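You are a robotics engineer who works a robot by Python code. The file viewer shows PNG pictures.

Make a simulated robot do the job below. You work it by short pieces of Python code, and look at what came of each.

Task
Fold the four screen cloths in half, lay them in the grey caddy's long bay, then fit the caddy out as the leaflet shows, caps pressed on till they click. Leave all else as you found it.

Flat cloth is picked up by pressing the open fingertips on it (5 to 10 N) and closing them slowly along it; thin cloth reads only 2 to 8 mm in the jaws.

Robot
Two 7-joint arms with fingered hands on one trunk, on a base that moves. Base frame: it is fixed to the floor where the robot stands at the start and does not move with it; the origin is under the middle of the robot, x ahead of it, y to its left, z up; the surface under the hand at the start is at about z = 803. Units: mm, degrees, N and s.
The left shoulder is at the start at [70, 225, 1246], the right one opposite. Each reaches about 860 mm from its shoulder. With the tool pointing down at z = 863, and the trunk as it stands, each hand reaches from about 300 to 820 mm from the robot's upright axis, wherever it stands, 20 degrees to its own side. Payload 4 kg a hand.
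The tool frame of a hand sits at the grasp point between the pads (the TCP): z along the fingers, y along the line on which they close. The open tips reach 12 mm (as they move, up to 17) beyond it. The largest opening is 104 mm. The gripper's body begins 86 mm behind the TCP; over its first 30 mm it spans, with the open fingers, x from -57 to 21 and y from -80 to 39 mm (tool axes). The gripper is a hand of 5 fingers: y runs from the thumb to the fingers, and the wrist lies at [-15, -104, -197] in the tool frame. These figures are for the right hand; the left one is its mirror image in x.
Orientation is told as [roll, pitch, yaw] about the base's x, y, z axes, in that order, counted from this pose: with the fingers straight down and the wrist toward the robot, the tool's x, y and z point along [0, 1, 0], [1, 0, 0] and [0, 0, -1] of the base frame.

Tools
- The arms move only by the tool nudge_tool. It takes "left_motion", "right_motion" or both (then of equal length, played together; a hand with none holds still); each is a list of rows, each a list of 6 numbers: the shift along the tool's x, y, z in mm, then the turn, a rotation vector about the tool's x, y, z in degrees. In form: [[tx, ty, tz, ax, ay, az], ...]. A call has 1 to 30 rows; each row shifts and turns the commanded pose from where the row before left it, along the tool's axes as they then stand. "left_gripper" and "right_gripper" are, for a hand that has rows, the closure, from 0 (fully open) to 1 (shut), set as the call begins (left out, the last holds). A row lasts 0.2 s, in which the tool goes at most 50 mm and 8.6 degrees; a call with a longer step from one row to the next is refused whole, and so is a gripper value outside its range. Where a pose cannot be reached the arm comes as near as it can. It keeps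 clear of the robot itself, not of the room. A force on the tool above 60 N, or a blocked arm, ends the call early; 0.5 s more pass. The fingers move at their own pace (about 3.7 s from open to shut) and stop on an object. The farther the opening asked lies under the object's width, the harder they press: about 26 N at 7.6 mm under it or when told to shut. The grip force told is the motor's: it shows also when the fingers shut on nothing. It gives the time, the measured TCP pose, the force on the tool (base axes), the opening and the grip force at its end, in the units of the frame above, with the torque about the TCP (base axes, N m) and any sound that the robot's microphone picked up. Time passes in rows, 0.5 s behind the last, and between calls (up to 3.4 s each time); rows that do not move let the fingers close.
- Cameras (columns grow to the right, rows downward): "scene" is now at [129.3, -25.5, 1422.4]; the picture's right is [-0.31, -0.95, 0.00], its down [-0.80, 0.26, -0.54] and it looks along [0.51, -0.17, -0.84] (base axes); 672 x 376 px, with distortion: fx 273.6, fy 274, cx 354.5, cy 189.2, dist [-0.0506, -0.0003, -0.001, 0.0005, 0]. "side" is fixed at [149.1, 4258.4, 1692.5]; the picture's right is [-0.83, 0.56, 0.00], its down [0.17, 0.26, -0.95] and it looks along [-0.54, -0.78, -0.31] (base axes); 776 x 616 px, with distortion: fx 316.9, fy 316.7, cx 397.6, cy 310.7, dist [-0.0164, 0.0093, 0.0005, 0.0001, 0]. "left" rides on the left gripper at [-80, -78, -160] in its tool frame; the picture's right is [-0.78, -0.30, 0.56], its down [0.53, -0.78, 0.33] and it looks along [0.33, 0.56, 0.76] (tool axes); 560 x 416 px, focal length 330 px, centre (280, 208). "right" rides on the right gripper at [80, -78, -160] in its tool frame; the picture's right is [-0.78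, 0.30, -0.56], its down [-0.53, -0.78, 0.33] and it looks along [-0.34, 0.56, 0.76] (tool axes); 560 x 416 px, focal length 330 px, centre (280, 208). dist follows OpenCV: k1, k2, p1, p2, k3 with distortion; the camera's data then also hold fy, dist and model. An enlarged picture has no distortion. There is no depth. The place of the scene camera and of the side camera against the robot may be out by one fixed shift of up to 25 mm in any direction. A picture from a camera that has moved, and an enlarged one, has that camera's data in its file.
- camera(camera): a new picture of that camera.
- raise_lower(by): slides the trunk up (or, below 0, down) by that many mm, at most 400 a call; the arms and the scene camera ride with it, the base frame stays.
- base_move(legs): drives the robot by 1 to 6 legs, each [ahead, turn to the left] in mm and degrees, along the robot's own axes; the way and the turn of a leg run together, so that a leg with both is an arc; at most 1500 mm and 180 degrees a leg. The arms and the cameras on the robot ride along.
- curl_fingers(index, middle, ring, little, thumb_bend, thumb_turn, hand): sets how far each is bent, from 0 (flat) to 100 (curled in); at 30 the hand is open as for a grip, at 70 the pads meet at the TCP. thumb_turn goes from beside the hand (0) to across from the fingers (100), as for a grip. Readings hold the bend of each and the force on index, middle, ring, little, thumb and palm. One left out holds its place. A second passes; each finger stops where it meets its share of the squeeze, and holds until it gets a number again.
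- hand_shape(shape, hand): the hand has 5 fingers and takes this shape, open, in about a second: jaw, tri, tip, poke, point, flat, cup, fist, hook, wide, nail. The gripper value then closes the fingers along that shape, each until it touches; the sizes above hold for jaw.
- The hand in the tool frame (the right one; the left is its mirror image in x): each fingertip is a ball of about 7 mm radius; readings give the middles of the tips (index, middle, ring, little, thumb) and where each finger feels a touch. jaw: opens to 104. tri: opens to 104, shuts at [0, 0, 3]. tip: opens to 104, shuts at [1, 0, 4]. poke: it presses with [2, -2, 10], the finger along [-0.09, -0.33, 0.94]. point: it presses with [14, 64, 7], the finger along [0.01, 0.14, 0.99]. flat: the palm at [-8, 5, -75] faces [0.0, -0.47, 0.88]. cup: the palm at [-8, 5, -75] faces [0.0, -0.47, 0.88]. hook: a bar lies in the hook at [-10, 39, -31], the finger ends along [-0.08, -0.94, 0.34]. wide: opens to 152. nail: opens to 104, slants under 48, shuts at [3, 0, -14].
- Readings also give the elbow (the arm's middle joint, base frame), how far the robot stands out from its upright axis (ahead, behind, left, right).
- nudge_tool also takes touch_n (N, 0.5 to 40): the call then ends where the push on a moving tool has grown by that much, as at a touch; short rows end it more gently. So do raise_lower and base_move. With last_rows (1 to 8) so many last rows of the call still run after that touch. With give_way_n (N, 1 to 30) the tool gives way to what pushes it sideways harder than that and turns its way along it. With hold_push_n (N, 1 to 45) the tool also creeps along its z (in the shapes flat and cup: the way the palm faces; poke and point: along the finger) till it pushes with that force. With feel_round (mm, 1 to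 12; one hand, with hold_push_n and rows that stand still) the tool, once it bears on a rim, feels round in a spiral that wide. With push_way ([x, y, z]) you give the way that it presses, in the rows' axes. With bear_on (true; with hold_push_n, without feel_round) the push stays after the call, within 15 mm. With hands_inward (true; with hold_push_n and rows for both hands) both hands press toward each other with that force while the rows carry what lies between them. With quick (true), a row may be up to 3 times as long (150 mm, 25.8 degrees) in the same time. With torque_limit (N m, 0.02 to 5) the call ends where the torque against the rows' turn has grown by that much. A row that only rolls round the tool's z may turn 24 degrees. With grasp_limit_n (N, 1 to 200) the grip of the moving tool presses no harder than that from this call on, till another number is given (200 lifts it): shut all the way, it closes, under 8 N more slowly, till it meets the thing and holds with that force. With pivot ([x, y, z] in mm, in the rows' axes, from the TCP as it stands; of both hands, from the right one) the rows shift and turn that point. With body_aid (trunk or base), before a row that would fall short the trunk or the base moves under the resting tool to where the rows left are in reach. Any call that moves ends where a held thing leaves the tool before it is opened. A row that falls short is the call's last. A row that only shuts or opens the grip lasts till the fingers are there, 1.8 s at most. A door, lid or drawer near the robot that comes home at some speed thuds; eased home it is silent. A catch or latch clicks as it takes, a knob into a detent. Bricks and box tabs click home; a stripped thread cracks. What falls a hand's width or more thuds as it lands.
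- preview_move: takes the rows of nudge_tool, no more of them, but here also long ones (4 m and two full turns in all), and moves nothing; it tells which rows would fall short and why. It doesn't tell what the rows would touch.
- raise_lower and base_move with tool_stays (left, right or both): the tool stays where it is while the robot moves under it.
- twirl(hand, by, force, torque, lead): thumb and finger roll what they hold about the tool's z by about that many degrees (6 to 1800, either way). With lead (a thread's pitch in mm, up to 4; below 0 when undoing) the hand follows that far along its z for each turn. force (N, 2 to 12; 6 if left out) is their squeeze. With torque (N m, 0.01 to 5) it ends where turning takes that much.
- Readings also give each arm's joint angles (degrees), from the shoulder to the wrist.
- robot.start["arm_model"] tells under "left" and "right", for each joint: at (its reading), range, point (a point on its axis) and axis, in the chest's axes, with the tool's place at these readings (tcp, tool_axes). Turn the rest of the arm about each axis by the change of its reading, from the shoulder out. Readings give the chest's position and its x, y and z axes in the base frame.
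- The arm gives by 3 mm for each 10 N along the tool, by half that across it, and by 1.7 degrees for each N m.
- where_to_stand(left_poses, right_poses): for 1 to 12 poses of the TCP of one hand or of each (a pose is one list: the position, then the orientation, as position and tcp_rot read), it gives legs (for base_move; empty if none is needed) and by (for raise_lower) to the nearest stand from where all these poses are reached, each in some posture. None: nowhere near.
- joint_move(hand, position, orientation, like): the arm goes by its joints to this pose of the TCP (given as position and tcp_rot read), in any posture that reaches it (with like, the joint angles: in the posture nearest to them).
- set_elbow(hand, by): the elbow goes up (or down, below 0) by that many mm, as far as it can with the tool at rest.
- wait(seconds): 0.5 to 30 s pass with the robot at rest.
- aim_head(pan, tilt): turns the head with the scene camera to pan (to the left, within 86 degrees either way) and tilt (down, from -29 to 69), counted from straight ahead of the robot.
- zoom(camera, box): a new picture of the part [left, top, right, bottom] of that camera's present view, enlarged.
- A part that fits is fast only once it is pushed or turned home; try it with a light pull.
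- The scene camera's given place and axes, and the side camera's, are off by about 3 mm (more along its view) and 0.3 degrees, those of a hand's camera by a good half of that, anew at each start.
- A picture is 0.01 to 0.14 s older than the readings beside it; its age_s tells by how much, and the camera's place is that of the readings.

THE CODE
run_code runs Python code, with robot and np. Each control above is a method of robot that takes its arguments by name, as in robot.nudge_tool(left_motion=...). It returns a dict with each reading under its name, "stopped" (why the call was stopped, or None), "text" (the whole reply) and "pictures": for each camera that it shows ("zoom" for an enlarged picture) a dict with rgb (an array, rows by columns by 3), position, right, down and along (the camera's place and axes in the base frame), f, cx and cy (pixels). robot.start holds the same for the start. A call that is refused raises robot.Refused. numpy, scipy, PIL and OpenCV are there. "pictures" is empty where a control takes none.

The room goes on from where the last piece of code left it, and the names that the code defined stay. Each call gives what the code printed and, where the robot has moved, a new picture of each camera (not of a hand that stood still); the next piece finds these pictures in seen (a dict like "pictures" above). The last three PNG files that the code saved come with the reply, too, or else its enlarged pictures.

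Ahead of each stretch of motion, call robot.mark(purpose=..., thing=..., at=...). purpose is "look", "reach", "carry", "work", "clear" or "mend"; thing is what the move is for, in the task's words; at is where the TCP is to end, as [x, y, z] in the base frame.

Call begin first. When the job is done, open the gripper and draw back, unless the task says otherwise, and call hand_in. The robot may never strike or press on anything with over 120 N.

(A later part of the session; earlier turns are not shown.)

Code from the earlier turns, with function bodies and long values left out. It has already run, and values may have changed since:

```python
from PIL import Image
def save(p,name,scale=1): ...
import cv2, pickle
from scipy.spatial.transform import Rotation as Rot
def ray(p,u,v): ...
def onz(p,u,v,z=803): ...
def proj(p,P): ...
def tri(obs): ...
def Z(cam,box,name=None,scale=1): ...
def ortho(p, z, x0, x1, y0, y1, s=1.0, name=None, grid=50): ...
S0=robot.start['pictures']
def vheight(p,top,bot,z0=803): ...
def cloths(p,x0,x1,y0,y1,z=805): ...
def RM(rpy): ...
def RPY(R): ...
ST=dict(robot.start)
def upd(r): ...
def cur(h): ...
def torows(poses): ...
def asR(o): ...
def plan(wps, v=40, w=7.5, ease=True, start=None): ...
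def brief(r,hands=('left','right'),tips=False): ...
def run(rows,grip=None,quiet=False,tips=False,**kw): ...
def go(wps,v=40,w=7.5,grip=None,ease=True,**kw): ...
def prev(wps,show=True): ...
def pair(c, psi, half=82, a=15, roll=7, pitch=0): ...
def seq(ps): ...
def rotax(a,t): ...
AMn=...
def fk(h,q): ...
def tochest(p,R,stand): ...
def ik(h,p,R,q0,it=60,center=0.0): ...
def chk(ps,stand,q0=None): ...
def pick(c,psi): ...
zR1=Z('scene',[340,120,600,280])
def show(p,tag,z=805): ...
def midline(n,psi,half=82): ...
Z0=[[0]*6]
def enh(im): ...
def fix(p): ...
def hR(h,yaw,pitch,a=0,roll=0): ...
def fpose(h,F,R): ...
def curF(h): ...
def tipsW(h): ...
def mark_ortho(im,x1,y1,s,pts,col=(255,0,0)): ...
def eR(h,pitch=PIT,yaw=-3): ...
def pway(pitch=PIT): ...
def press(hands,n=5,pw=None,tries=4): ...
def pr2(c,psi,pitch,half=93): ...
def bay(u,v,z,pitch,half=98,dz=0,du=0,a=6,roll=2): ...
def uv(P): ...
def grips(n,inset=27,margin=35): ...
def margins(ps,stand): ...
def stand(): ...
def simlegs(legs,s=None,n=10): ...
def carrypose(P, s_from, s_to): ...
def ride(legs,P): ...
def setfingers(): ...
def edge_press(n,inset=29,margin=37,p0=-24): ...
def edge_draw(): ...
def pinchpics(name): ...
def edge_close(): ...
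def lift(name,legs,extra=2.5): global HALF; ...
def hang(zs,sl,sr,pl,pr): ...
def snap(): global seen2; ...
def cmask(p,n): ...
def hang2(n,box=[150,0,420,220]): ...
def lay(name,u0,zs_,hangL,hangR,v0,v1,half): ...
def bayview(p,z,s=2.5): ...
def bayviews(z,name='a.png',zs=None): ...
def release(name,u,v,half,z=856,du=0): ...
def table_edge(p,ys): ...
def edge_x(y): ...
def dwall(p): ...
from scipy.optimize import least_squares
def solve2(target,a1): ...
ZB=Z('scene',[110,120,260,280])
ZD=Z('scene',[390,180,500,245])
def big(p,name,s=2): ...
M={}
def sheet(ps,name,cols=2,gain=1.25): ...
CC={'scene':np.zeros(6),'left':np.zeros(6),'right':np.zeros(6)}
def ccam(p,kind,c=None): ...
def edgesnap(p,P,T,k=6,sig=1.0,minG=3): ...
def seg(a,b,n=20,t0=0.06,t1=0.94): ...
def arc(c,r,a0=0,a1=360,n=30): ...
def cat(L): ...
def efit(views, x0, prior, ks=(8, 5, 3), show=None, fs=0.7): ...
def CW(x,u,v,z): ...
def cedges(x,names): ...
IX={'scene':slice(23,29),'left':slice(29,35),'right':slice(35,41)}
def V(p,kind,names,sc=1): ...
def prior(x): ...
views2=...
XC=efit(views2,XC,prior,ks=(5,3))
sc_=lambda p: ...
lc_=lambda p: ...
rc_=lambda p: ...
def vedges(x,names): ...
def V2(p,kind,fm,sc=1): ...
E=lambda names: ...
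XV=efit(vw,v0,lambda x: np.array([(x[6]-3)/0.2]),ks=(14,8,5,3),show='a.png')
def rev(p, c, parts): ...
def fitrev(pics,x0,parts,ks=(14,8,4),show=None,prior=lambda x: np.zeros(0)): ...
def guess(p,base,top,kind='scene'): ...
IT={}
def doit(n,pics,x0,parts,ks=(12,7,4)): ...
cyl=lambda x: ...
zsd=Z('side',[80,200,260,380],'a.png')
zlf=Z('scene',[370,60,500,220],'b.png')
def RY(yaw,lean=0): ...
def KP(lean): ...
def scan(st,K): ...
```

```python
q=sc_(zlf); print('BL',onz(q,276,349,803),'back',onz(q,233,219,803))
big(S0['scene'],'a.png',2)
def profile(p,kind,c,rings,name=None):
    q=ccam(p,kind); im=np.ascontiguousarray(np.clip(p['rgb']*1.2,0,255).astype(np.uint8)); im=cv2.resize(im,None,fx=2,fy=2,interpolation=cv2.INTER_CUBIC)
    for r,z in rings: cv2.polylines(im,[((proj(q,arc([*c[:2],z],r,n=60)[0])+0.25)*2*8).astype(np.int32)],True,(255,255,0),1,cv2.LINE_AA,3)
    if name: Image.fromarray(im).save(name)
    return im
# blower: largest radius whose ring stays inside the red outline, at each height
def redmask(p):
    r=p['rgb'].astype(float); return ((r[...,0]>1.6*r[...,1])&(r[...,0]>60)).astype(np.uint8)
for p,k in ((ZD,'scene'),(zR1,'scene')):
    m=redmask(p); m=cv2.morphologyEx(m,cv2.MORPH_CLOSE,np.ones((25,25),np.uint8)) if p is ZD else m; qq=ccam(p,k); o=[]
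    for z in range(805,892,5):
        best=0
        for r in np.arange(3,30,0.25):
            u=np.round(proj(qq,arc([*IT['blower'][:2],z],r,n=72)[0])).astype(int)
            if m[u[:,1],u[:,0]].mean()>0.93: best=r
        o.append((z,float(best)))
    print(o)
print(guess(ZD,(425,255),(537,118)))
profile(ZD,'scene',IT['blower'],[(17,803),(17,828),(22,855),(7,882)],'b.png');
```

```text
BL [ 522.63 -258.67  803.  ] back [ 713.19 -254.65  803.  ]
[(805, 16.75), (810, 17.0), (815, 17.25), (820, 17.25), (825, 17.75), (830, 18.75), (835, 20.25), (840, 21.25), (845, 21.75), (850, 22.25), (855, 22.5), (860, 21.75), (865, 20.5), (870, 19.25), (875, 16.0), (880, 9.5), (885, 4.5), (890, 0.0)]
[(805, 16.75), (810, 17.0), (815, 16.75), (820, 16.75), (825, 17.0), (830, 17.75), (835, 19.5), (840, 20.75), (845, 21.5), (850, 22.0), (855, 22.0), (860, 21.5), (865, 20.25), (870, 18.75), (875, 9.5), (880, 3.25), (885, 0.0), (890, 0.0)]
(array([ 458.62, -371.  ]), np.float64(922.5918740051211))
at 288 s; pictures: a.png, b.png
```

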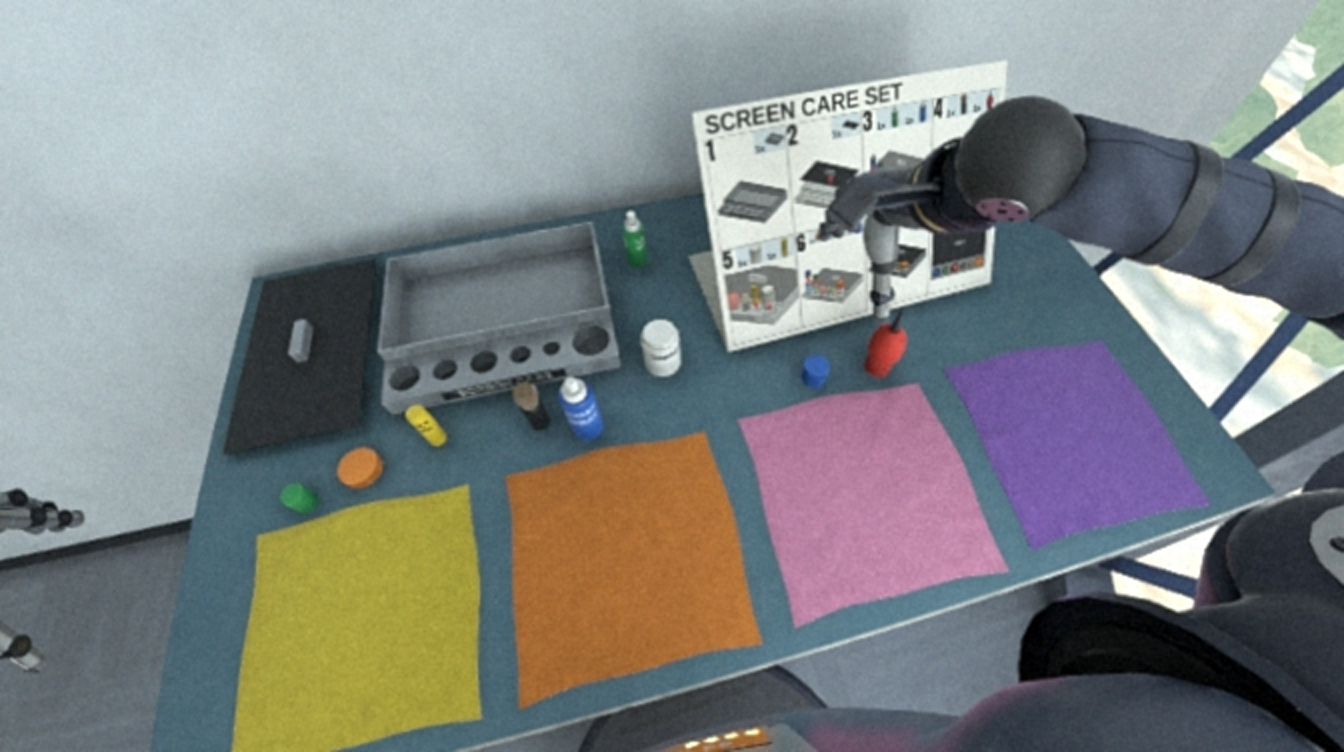

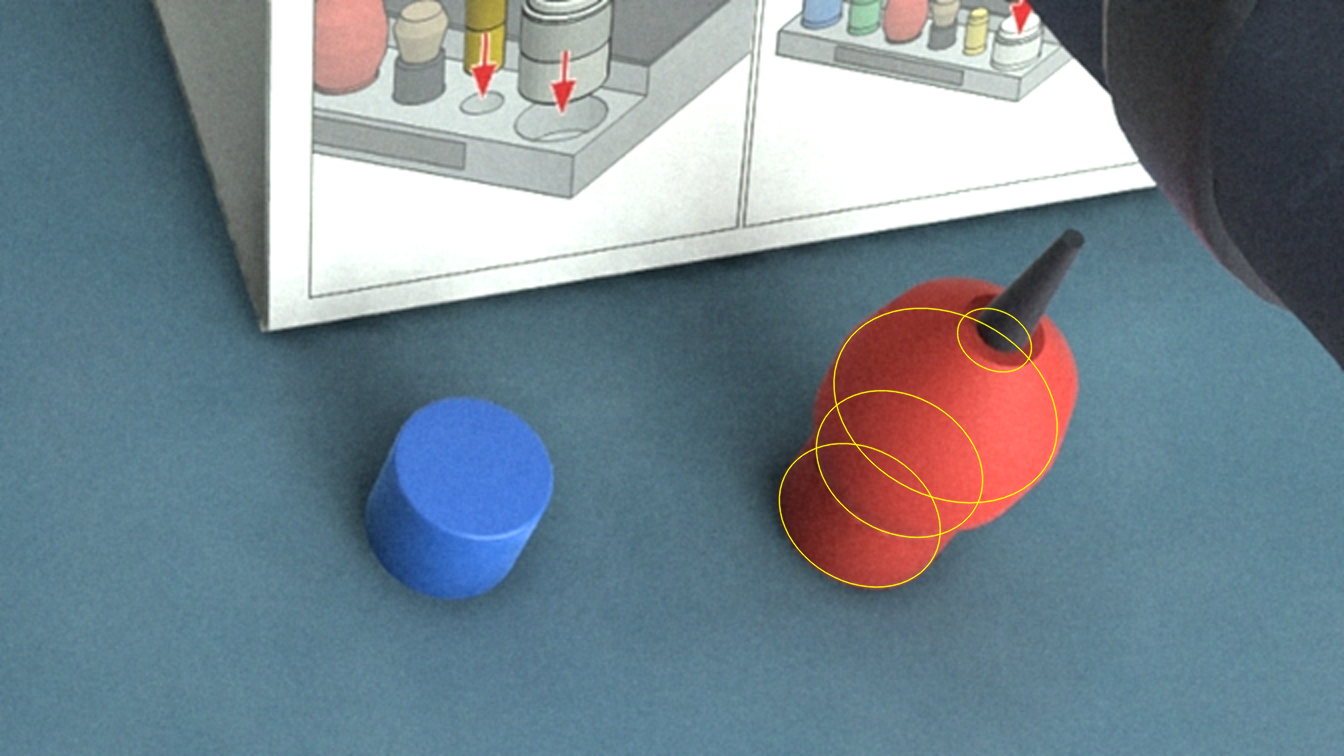

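```python
LEAN=27; DZ=120
def at(h,C,R,off=None):
    # TCP pose that puts the middle of the three fingertips at C
    off=np.array([2.2 if h=='left' else -2.2,0,3.5]) if off is None else np.array(off,float)
    return (np.array(C,float)-R@off,R)
RL=RY(XV[2]-90,LEAN); RR=RY(0)
GL=at('left',[XV[0],XV[1],826.5],RL); GR=at('right',[*IT['green'][:2],860],RR)
W={'left':[((735,290,950),RY(-52,14)),(GL[0]+[0,0,DZ],RL)],'right':[((750,-60,975),RY(1)),(GR[0]+[0,0,DZ],RR)]}
t=prev(W)['text']
if 'every row' in t:
    robot.mark(purpose='reach',thing='cover',at=[float(x) for x in GL[0]])
    r=go(W,v=35,grip={'left':0.58,'right':0.48},tips=True); print(ST['chest position'])
```

```text
every row is in reach
left fingertips at the last pose, as now bent (base frame): [[720.0, 358.0, 942.0], [736.0, 359.0, 950.0], [748.0, 357.0, 961.0], [756.0, 354.0, 978.0], [728.0, 403.0, 946.0]]
right fingertips at the last pose, as now bent (base frame): [[771.0, -100.0, 980.0], [772.0, -117.0, 980.0], [772.0, -134.0, 984.0], [774.0, -149.0, 996.0], [727.0, -107.0, 981.0]]
t 290.9 stopped: None
  left [725.1, 379.0, 947.9] [26.9, 0.1, -93.3] F [0.9, 0.9, 0.7] w 43.2 gf 0.0 ff [0.0, 0.1, 0.0, 0.0, 0.0, 0.0]
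    tips [[-6.3, 29.4, 4.7], [11.4, 27.6, 3.5], [27.6, 28.3, 0.5], [42.1, 31.5, -11.6], [-0.2, -30.2, 2.4]] q [68.0, 26.1, -26.2, 23.6, 78.3, -86.5, -126.9] elb [374.0, 357.0, 1149.0]
  right [749.9, -106.6, 983.0] [0.0, 0.0, 0.3] F [1.9, -1.2, -0.4] w 53.6 gf 0.0 ff [0.1, 0.0, 0.1, 0.1, 0.0, 0.0]
    tips [[5.7, 33.9, 3.5], [-11.0, 33.8, 4.4], [-28.2, 34.1, -1.0], [-42.8, 37.5, -12.8], [0.4, -35.1, 3.5]] q [60.4, 27.8, -56.4, 87.5, 31.9, -83.9, 53.8] elb [465.0, -364.0, 1106.0]
  > left joints allow a turn about the tool's z of: [0.0, -260.0]
  > right joints allow a turn about the tool's z of: [100.0, -110.0]
  > stops so far: 1
[78.1, -55.3, 1244.3]
at 291 s; pictures: scene, right, left, side
```

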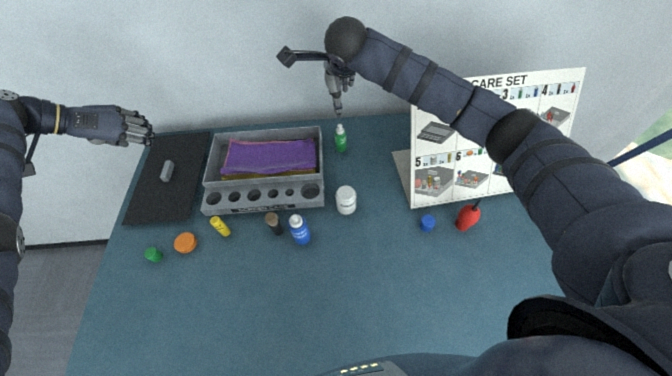

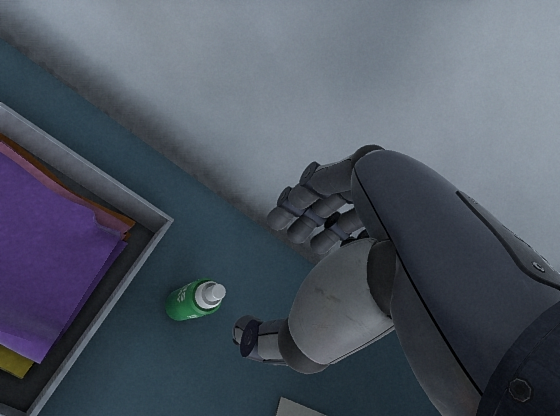

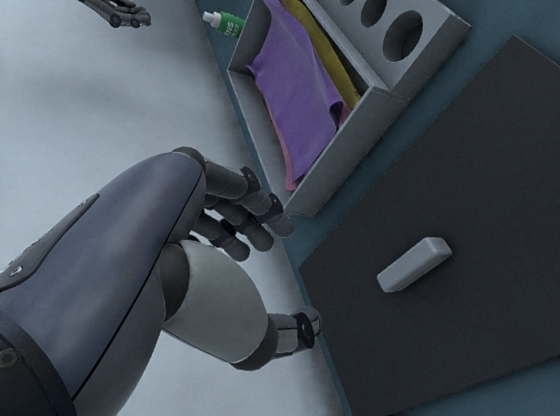

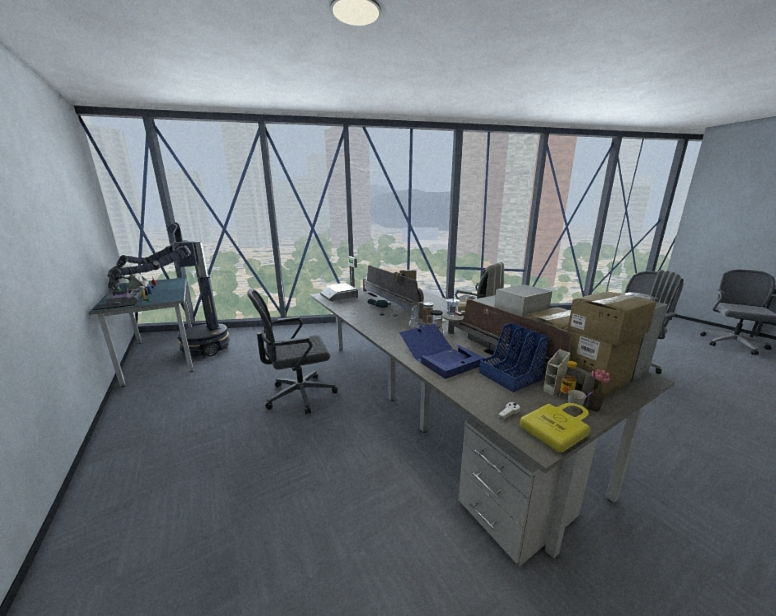

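```python
H2=snap(); H2={k:dict(v) for k,v in H2.items()}
M['l2a']=Z('left',[330,0,500,126]); M['l2h']=Z('left',[350,215,480,312]); M['r2']=Z('right',[20,180,280,400]); M['cov2']=Z('scene',[110,120,230,230])
views3=views2+[V(M['l2a'],'left',['h0','h1',('bfront',0.02,0.1),'vleft'],1),V(H2['left'],'left',[('far',0.25,0.95)],0.5),V(H2['right'],'right',[('far',0.4,0.97),('right',0.1,0.97)],0.5),V(M['r2'],'right',[('far',0.7,0.98),('right',0.3,0.97)],0.8)]
views3[-4]=V(M['l2a'],'left',['h0','h1',('bfront',0.02,0.1)],1)
views3[-4]=V(M['l2a'],'left',['h0','h1'],1)
XC=efit(views3,XC,prior,ks=(6,4,3),show='t.png')
print(XC[:10],'\n',XC[10:16],XC[16:23],'\n',XC[23:29],XC[29:35],XC[35:41])
for k in IX: CC[k]=XC[IX[k]].copy()
HOLE=[CW(XC,XC[9],XC[10+i],XC[8]) for i in range(6)]; print(np.array(HOLE))
def boxsil(p,x,r=2.0):
    # outline of the rounded handle as seen from p
    hl,hw,hz=x[7:10]; zt=x[5]; cam=np.array(p['position']); o=[]
    a=np.radians(x[2]); ax=np.array([[np.cos(a),np.sin(a),0],[-np.sin(a),np.cos(a),0],[0,0,1.]]); c=np.array([x[0],x[1],zt+hz/2]); hs=np.array([hl,hw,hz/2])
    d=ax@(cam-c); 
    for i in range(3):
        j,k=[m for m in range(3) if m!=i]
        for sj in (1,-1):
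            for sk in (1,-1):
                if (sj*d[j]>hs[j])!=(sk*d[k]>hs[k]):
                    e=c+sj*(hs[j]-r)*ax[j]+sk*(hs[k]-r)*ax[k]; n=np.cross(ax[i],cam-e); n/=np.linalg.norm(n); n*=np.sign(n@(sj*ax[j]+sk*ax[k]))
                    o.append(seg(e+r*n-(hs[i]-r)*ax[i],e+r*n+(hs[i]-r)*ax[i],10,0.1,0.9))
    return cat(o)
def HV(p,kind,sc):
    q=ccam(p,kind); return V2(p,kind,lambda x: boxsil(q,x),sc)
vw=[V2(ZB,'scene',E(['left',('far',0.05,0.55),'nearT']),0.6),HV(M['cover'],'scene',1.2),HV(M['l2h'],'left',1.2),V2(H2['left'],'left',E([('nearT',0.75,0.97),('farB',0.5,0.95)]),0.5),V2(M['cov2'],'scene',E([('left',0.05,0.7),('far',0.3,0.95)]),0.7)]
XV2=efit(vw,XV,lambda x: np.array([(x[6]-3)/0.1,(x[3]-152.3)/0.1,(x[4]-86.8)/0.1]),ks=(6,4,3),show='a.png'); print(XV,'\n',XV2)
im=Image.open('a.png'); im.resize((im.size[0]*3//4,im.size[1]*3//4)).save('a.png')
```

```text
149 med 0.18 | 138 med 0.19 | 36 med 0.14 | 43 med 0.06 | 32 med 0.13 | 270 med 0.17 | 43 med 0.18 | 54 med 0.39 | 36 med 0.27 | 35 med 0.12 | 65 med 0.12 | 76 med 0.30 | 24 med 0.31 | 20 med 0.77 | 43 med 0.20 | 24 med 0.21 | 24 med 0.94 | 24 med 0.12 | 44 med 0.18 | 38 med 0.24 | 
[ 727.72   99.64   -3.6   152.39   86.79  -86.79 -153.23  853.    832.47 -121.47] 
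 [ 124.31   72.18   21.98  -26.22  -67.92 -120.68] [19.83 15.88 17.9  13.98 11.43 24.8   3.02] 
 [ 6.06 -3.3   5.55 -0.04 -0.27 -0.17] [-0.81 -0.81  0.65 -0.3  -0.03  0.33] [-0.05 -2.97  0.5  -0.33 -0.05 -0.  ]
[[614.29 231.32 832.47]
 [611.02 179.3  832.47]
 [607.87 129.2  832.47]
 [604.84  81.09 832.47]
 [602.23  39.47 832.47]
 [598.92 -13.18 832.47]]
60 med 0.21 | 60 med 0.70 | 38 med 0.53 | 20 med 0.91 | 40 med 0.11 | 
[728.72 379.95  -3.16 151.94  86.73 813.91   1.03  29.88   8.04  21.92] 
 [731.89 378.18  -2.94 152.35  87.04 813.81   2.99  29.95   7.24  22.33]
at 291 s; pictures: a.png
```

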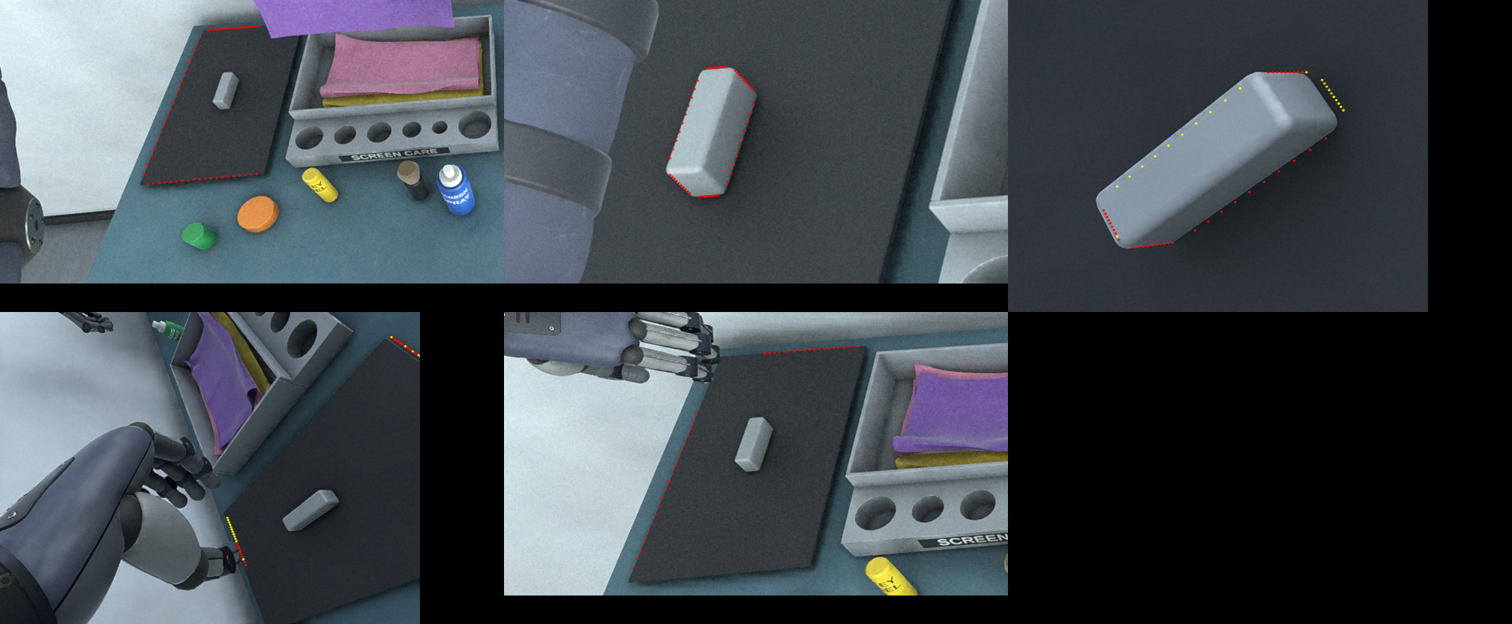

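```python
xx=XV2.copy(); xx[7:10]=[30,8,22]; xx[0]+=2; xx[1]-=1
full=lambda y: np.concatenate([y[:3],xx[3:5],[814,3,30,8,22]])
q=lc_(M['l2h']); y=efit([V2(M['l2h'],'left',lambda y: boxsil(q,full(y)),1.2)],xx[:3],lambda y:np.zeros(0),ks=(14,8,4),show='t.png'); print('left only',y); a=np.array(Image.open('t.png'))[:416,:560]
q0=M['l2h']; edgesnap(q0,np.array([[700,0,800.]]),np.array([[1.,0,0]])); y0=efit([(lambda y:q0,lambda y: boxsil(q0,full(y)),1.2)],y,lambda y:np.zeros(0),ks=(20,8,4)); print('left raw',y0)
ims=[a]
for h,b in (('left',[215,185,335,365]),('right',[215,185,335,365])):
    p=Z(h,b); im=np.ascontiguousarray(np.clip(p['rgb']*1.4,0,255).astype(np.uint8))
    for pp,col in ((p,(255,255,0)),(ccam(p,h),(255,0,0))):
        for T in tipsW(h):
            u=proj(pp,T)[0]; d=np.linalg.norm(T-pp['position']); cv2.circle(im,(int(u[0]*8),int(u[1]*8)),int(8*7*p['f']/d),col,1,cv2.LINE_AA,3)
    ims.append(im)
sheet(ims,'a.png',cols=3,gain=1)
```

```text
60 med 0.73 | 
left only [733.94 377.02  -3.9 ]
left raw [732.   377.05  -4.12]
at 291 s; pictures: t.png, a.png
```

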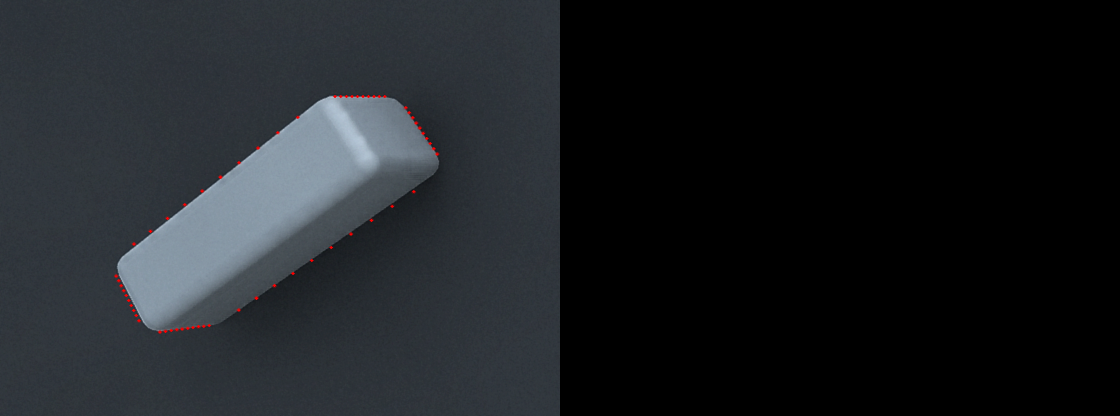

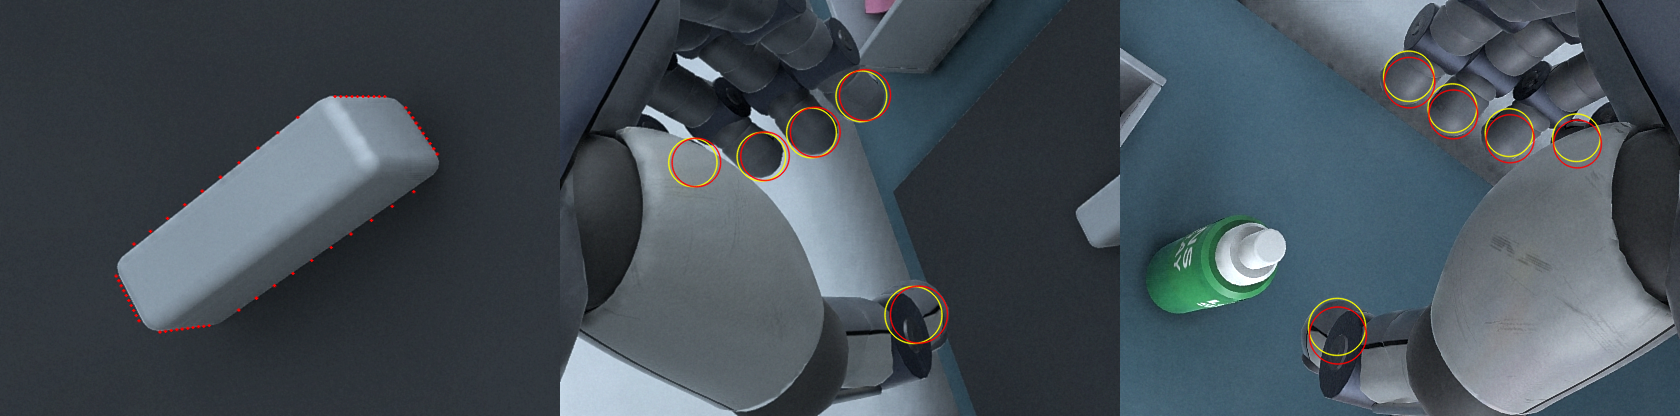

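```python
COV=np.array([731.8,377.7,-3.3])
r=upd(robot.raise_lower(by=-114,tool_stays='right')); brief(r,tips=True); print(tipsW('left'),ST['chest position'])
a=Z('left',[200,170,400,340],'a.png'); b=Z('scene',[60,120,200,230],'b.png')
```

```text
t 293.2 stopped: None
  left [725.0, 380.5, 835.3] [26.9, 0.1, -93.2] F [0.8, -0.4, 0.5] w 43.2 gf 0.2 ff [0.0, 0.1, 0.0, 0.1, 0.0, 0.1]
    tips [[-6.3, 29.4, 4.7], [11.4, 27.6, 3.5], [27.6, 28.3, 0.5], [42.1, 31.5, -11.6], [-0.2, -30.2, 2.4]] q [68.2, 26.5, -27.6, 23.7, 79.6, -86.2, -126.6] elb [373.0, 358.0, 1036.0]
  right [750.1, -105.9, 983.7] [0.0, 0.0, 0.3] F [0.7, -1.1, -0.2] w 53.6 gf 0.0 ff [0.1, 0.1, 0.0, 0.0, 0.0, 0.0]
    tips [[5.7, 33.9, 3.5], [-11.0, 33.8, 4.4], [-28.2, 34.1, -1.0], [-42.8, 37.5, -12.8], [0.4, -35.1, 3.5]] q [71.5, 26.3, -52.3, 87.7, 38.8, -95.2, 50.2] elb [489.0, -353.0, 1046.0]
  > stops so far: 1
[[719.87 351.35 828.21]
 [735.19 352.28 837.29]
 [748.22 350.84 847.29]
 [755.48 347.2  864.64]
 [727.59 410.61 833.12]] [77.8, -54.8, 1130.2]
at 293 s; pictures: scene, left, side, a.png, b.png
```

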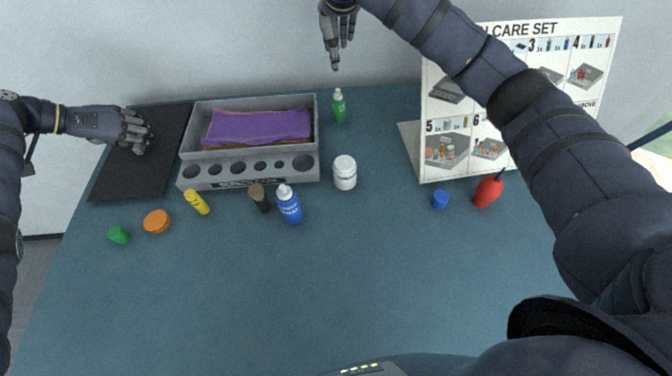

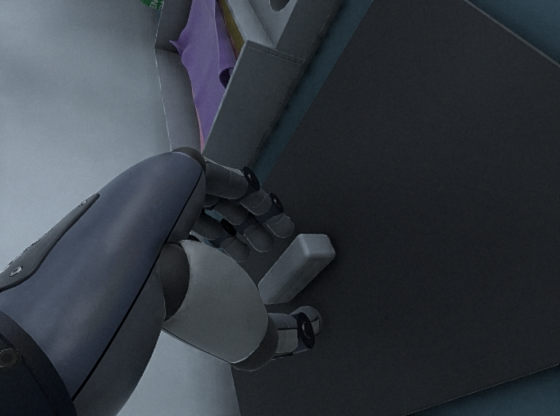

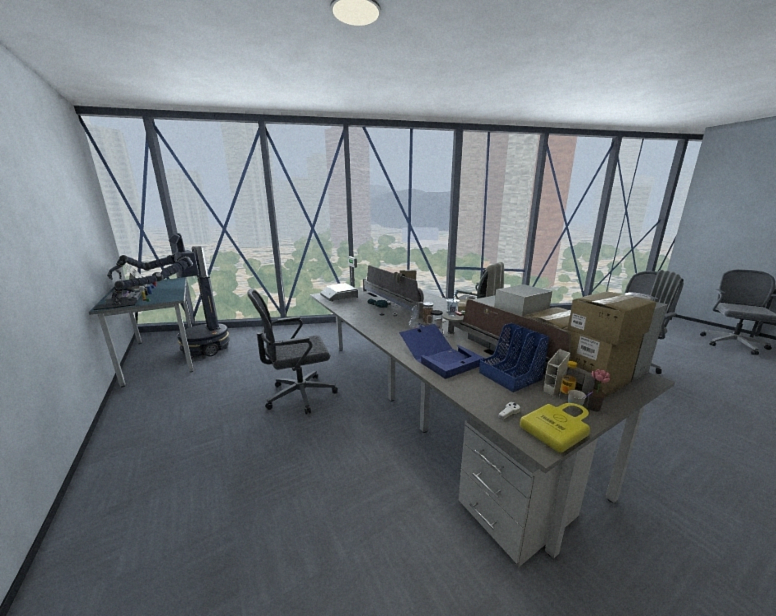

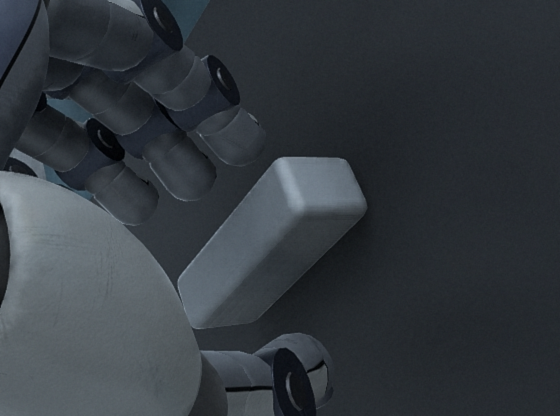

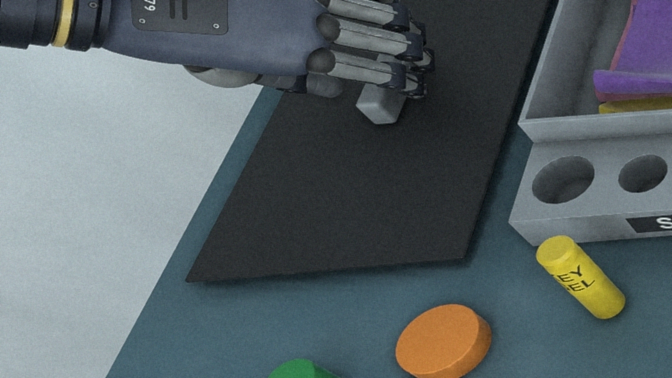

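```python
q=lc_(a); y=efit([V2(a,'left',lambda y: boxsil(q,full(y)),1.2)],COV,lambda y:np.zeros(0),ks=(14,8,4),show='t.png'); print('left',y)
H3=dict(snap()['left']); 
y2=efit([V2(H3,'left',lambda y: vedges(full(y),[('nearT',0.55,0.95),('left',0.3,0.65)]),0.6),V2(a,'left',lambda y: boxsil(q,full(y)),1.2)],y,lambda y:np.zeros(0),ks=(6,4,3),show='t.png'); print('with plate edges',y2)
if np.linalg.norm(y[:2]-COV[:2])<4:
    C=(y[:2]+COV[:2])/2; RL=RY(-93.3,LEAN); G=at('left',[*C,827.2],RL); print(G[0])
    r=go({'left':[G]},v=4,grip=0.7,grasp_limit_n=200,quiet=True)
    r=run({'left':Z0},grip=1.0,tips=True); print(tipsW('left'))
    a2=Z('left',[200,170,400,340],'a.png')
```

```text
60 med 0.46 | 
left [734.06 375.56  -3.39]
13 med 0.34 | 60 med 0.49 | 
with plate edges [733.74 375.71  -3.56]
[729.39 376.83 829.32]
t 296.5 stopped: None
  left [729.7, 376.5, 828.8] [27.1, 0.1, -93.3] F [-0.2, 0.2, 2.4] w 9.0 gf 25.6 ff [10.3, 8.6, 5.0, 0.0, 23.4, 0.0]
    tips [[-5.0, 11.7, 3.4], [10.9, 12.0, 4.5], [28.0, 8.0, 1.3], [43.8, 7.8, -12.0], [0.1, -13.3, 2.3]] q [69.9, 24.7, -27.8, 18.9, 79.1, -85.2, -129.4] elb [381.0, 350.0, 1043.0]
  > left joints allow a turn about the tool's z of: [0.0, -260.0]
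  > stops so far: 1
[[726.13 365.   823.48]
 [740.74 363.84 829.74]
 [754.71 367.02 840.38]
 [762.72 366.73 859.42]
 [731.6  389.72 826.82]]
at 297 s; pictures: scene, left, side, t.png, a.png
```

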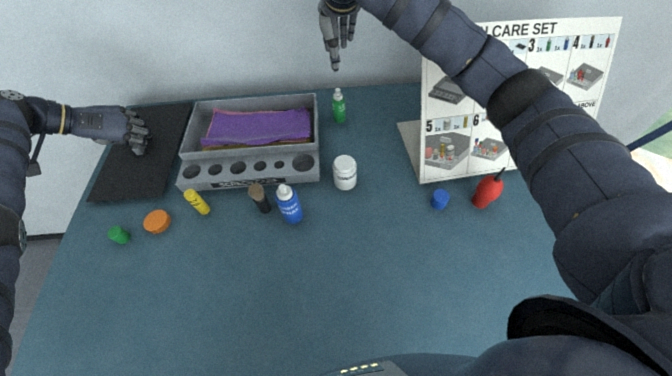

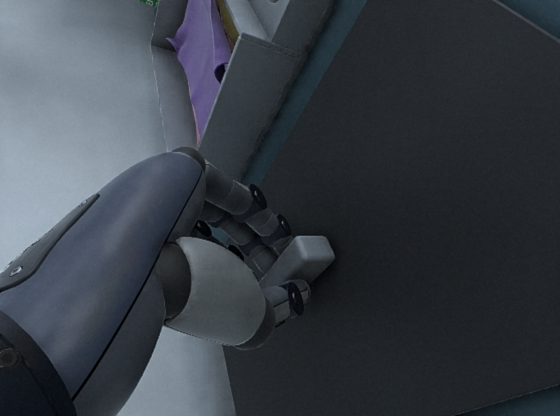

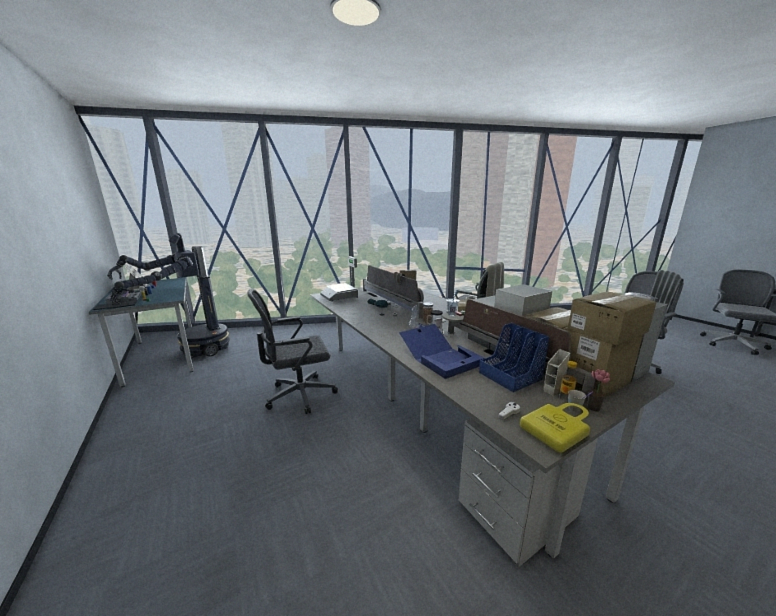

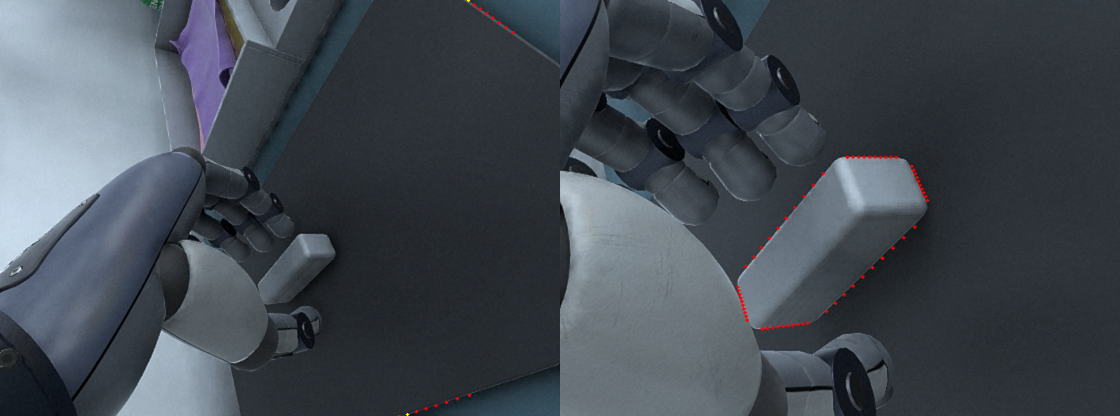

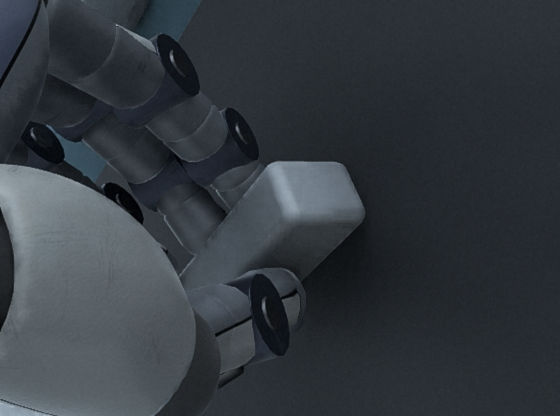

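```python
robot.mark(purpose='carry',thing='cover',at=[724.0,100.0,871.0])
r=upd(robot.raise_lower(by=114,tool_stays='right')); brief(r,tips=True); print(ST['chest position'])
c1=Z('scene',[30,60,230,230],'a.png',2); H4=snap(); H4={k:dict(v) for k,v in H4.items()}; c2=Z('left',[200,170,400,340],'b.png')
```

```text
t 298.8 stopped: None
  left [729.6, 376.3, 941.9] [26.9, 0.1, -93.1] F [0.6, -1.1, -1.3] w 7.9 gf 25.7 ff [15.0, 8.7, 1.6, 0.1, 25.3, 0.0]
    tips [[-4.8, 14.1, 4.4], [12.1, 10.0, 3.9], [26.7, 5.0, 0.2], [43.8, 7.8, -12.0], [-1.8, -11.9, 2.5]] q [69.6, 24.7, -27.2, 19.3, 78.5, -85.2, -129.0] elb [381.0, 350.0, 1156.0]
  right [750.4, -105.7, 981.9] [0.0, 0.1, 0.3] F [1.8, 0.3, -0.6] w 53.6 gf 0.1 ff [0.0, 0.0, 0.0, 0.1, 0.0, 0.0]
    tips [[5.7, 33.9, 3.5], [-11.0, 33.8, 4.4], [-28.2, 34.1, -1.0], [-42.8, 37.5, -12.8], [0.4, -35.1, 3.5]] q [60.3, 27.7, -56.5, 87.2, 31.8, -83.8, 53.7] elb [465.0, -363.0, 1106.0]
  > stops so far: 1
[78.2, -54.6, 1244.6]
at 299 s; pictures: scene, left, side, a.png, b.png
```

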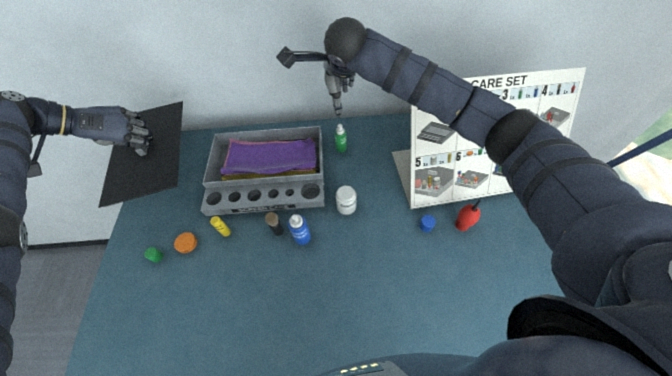

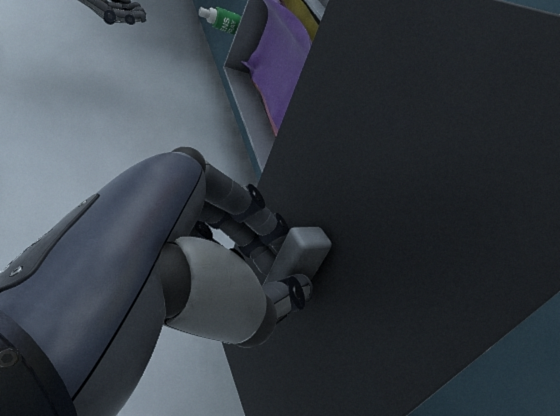

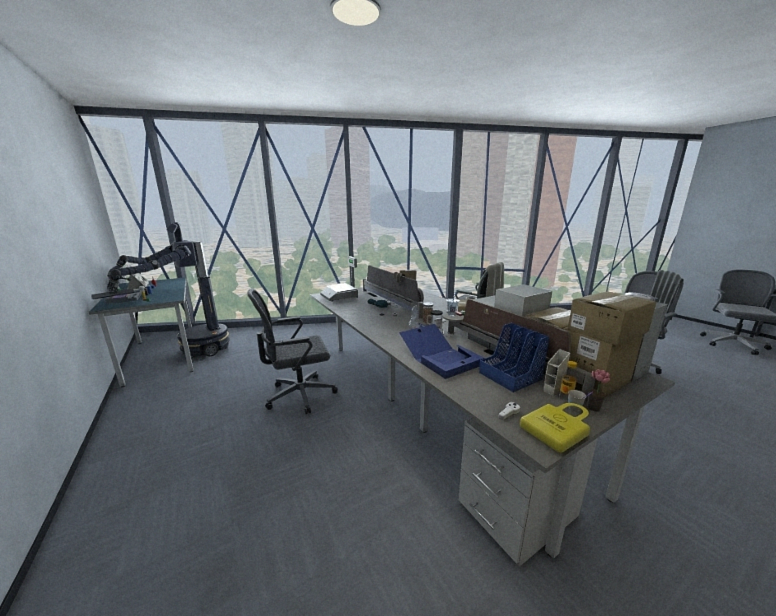

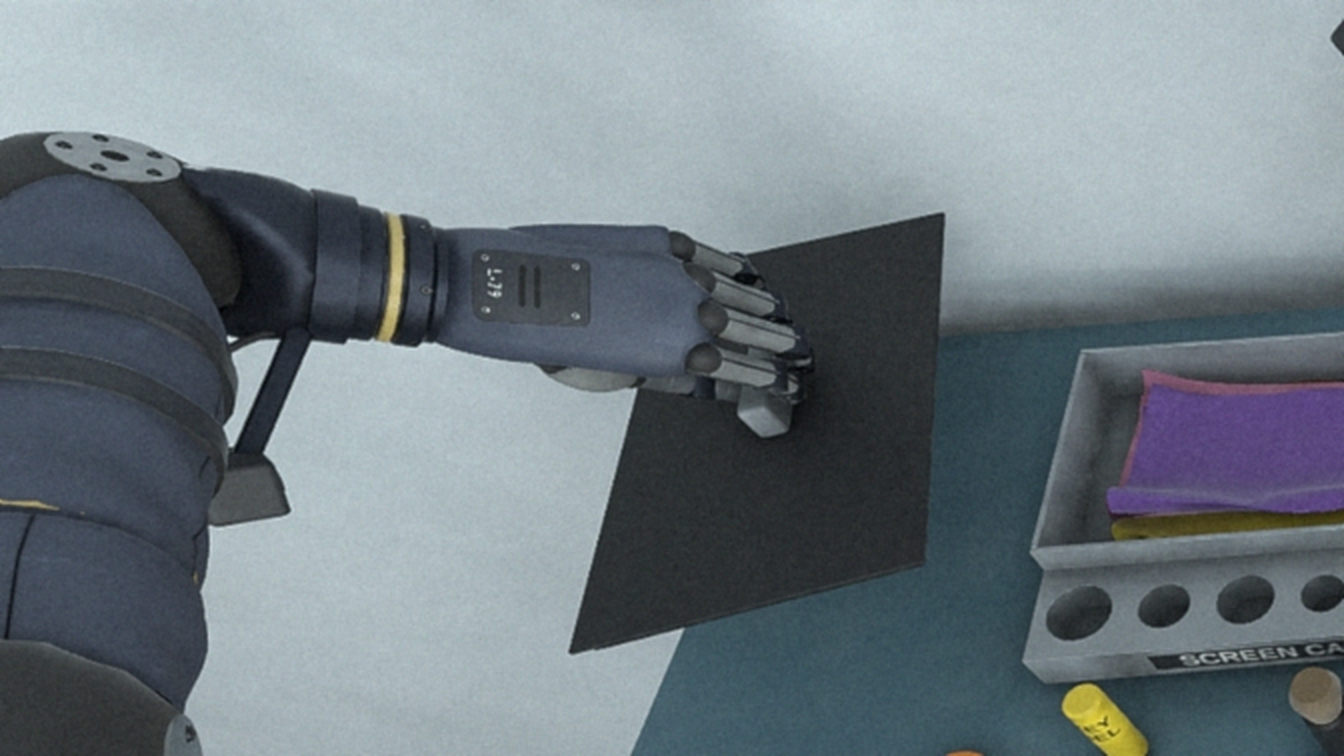

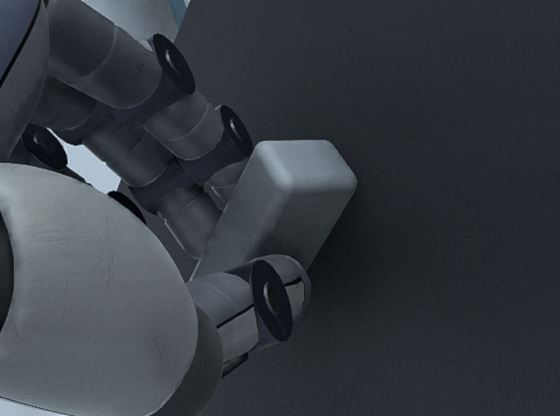

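```python
CL_,CW_=152.3,86.8
def cpose(x): return np.array(x[:3]),Rot.from_euler('xyz',x[3:6],degrees=True).as_matrix()
def boxsil2(p,c,Rm,hs,r=0.3,sel=None,n=10,t=(0.1,0.9)):
    cam=np.array(p['position']); ax=Rm.T; hs=np.array(hs,float); d=ax@(cam-c); o=[]
    for i in range(3):
        j,k=[m for m in range(3) if m!=i]
        for sj in (1,-1):
            for sk in (1,-1):
                if (sj*d[j]>hs[j])!=(sk*d[k]>hs[k]):
                    key='xyz'[i]+('+' if sj>0 else '-')+('+' if sk>0 else '-'); tt=t
                    if sel is not None:
                        m=[s for s in sel if key.startswith(s)]
                        if not m: continue
                        tt=sel[m[0]]
                    e=c+sj*(hs[j]-r)*ax[j]+sk*(hs[k]-r)*ax[k]; nn=np.cross(ax[i],cam-e); nn/=np.linalg.norm(nn); nn*=np.sign(nn@(sj*ax[j]+sk*ax[k]))
                    o.append(seg(e+r*nn-(hs[i]-r)*ax[i],e+r*nn+(hs[i]-r)*ax[i],n,*tt))
    return cat(o)
def pedges(x,names):
    # x: middle of the plate's top face and its turn; names: (edge, top or bottom, t0, t1)
    c,Rm=cpose(x); o=[]; L,W=CL_,CW_
    for e,tb,t0,t1 in names:
        z=0 if tb=='T' else -3
        a,b={'y+':((-L,W),(L,W)),'y-':((-L,-W),(L,-W)),'x+':((L,-W),(L,W)),'x-':((-L,-W),(-L,W))}[e]
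        o.append(seg(c+Rm@[*a,z],c+Rm@[*b,z],20,t0,t1))
    return cat(o)
def corners(x): c,Rm=cpose(x); return np.array([c+Rm@[a*CL_,b*CW_,0] for a,b in((-1,1),(-1,-1),(1,-1),(1,1))])
qs=sc_(c1); ql=lc_(H4['left']); qz=lc_(c2)
obs=[(qs,0,(570/2,651/2)),(qs,1,(924/2,560/2)),(qs,2,(943/2,213/2))]
def res0(x):
    K=corners(x); c,Rm=cpose(x); o=[proj(p,K[i])[0]-u for p,i,u in obs]
    o.append((proj(qz,c+Rm@[-30,0,22])[0]-[272,165])*0.3); o.append((c+Rm@[0,0,12.5]-[733,376,939])*0.5); return np.concatenate(o)
x=least_squares(res0,[733,376,927,0,0,-3]).x; print(x,res0(x))
PE=lambda names:(lambda x:pedges(x,names))
vw=[V2(c1,'scene',PE([('y+','T',0.03,0.35),('y-','T',0.05,0.97),('x+','T',0.03,0.6),('x-','B',0.03,0.97)]),0.7),V2(H4['left'],'left',PE([('y-','T',0.05,0.62),('y+','T',0.3,0.65),('x-','T',0.35,0.8),('x+','T',0.6,0.9)]),0.6)]
XP=efit(vw,x,lambda x:(x[:3]+cpose(x)[1]@[0,0,12.5]-[733,376,939])/3,ks=(14,8,5,3),show='a.png'); print(XP, corners(XP))
```

```text
[731.59 376.97 925.63  -0.96   1.16   9.11] [-0.73 -0.84  0.41 -0.88  0.32 -1.32  1.46 -0.75 -0.6   0.61 -0.44]
80 med 0.11 | 30 med 0.14 | 
[728.74 375.12 927.16  -0.91   1.04   8.93] [[564.82 437.23 928.54]
 [591.8  265.76 931.31]
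 [892.66 313.02 925.79]
 [865.68 484.49 923.02]]
at 299 s; pictures: a.png
```

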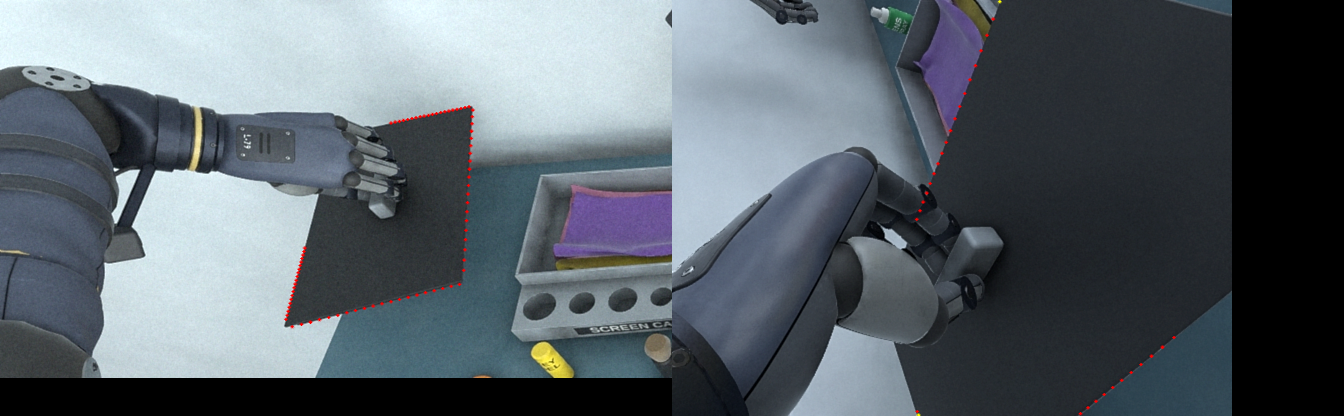

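```python
def hand_for(h,xnow,xt):
    p,R=cur(h); c0,R0=cpose(xnow); c1_,R1=cpose(xt); D=R1@R0.T
    return (c1_+D@(p-c0),D@R)
YB=XC[2]+90
path=[[700,355,928,0,0,13],[678,240,926,0,0,50],[712,128,902,0,0,81],[XC[0],XC[1],877,0,0,YB]]
W={'left':[hand_for('left',XP,x) for x in path]}
for x in path: K=corners(x); print(K[:,0].max().round(),K[:,0].min().round(),K[:,1].min().round())
print(W['left'][-1][0],RPY(W['left'][-1][1]))
t=prev(W)['text']
if 'every row' in t:
    r=go(W,v=24,w=5,tips=True)
    c1=Z('scene',[170,95,350,200],'a.png',2); H5=snap(); H5={k:dict(v) for k,v in H5.items()}
```

```text
868.0 532.0 236.0
842.0 514.0 68.0
822.0 602.0 -36.0
824.0 632.0 -58.0
[726.97 100.45 891.77] [ 27.73   1.21 -15.62]
every row is in reach
left fingertips at the last pose, as now bent (base frame): [[739.0, 95.0, 888.0], [740.0, 109.0, 895.0], [738.0, 122.0, 906.0], [743.0, 129.0, 924.0], [715.0, 103.0, 891.0]]
t 303.0 stopped: None
  left [727.3, 99.7, 893.5] [27.4, 0.8, -15.6] F [0.0, -1.1, 0.4] w 7.9 gf 25.7 ff [12.4, 9.8, 3.1, 0.0, 25.3, 0.0]
    tips [[-4.1, 12.8, 4.4], [12.1, 10.0, 3.9], [27.7, 7.0, -0.2], [43.8, 7.8, -12.0], [-0.1, -13.5, 3.4]] q [43.1, 1.5, -42.6, 73.4, -3.4, -75.3, 7.7] elb [347.0, 209.0, 1013.0]
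  > left joints allow a turn about the tool's z of: [80.0, -60.0]
  > stops so far: 1
at 303 s; pictures: scene, left, side, a.png
```

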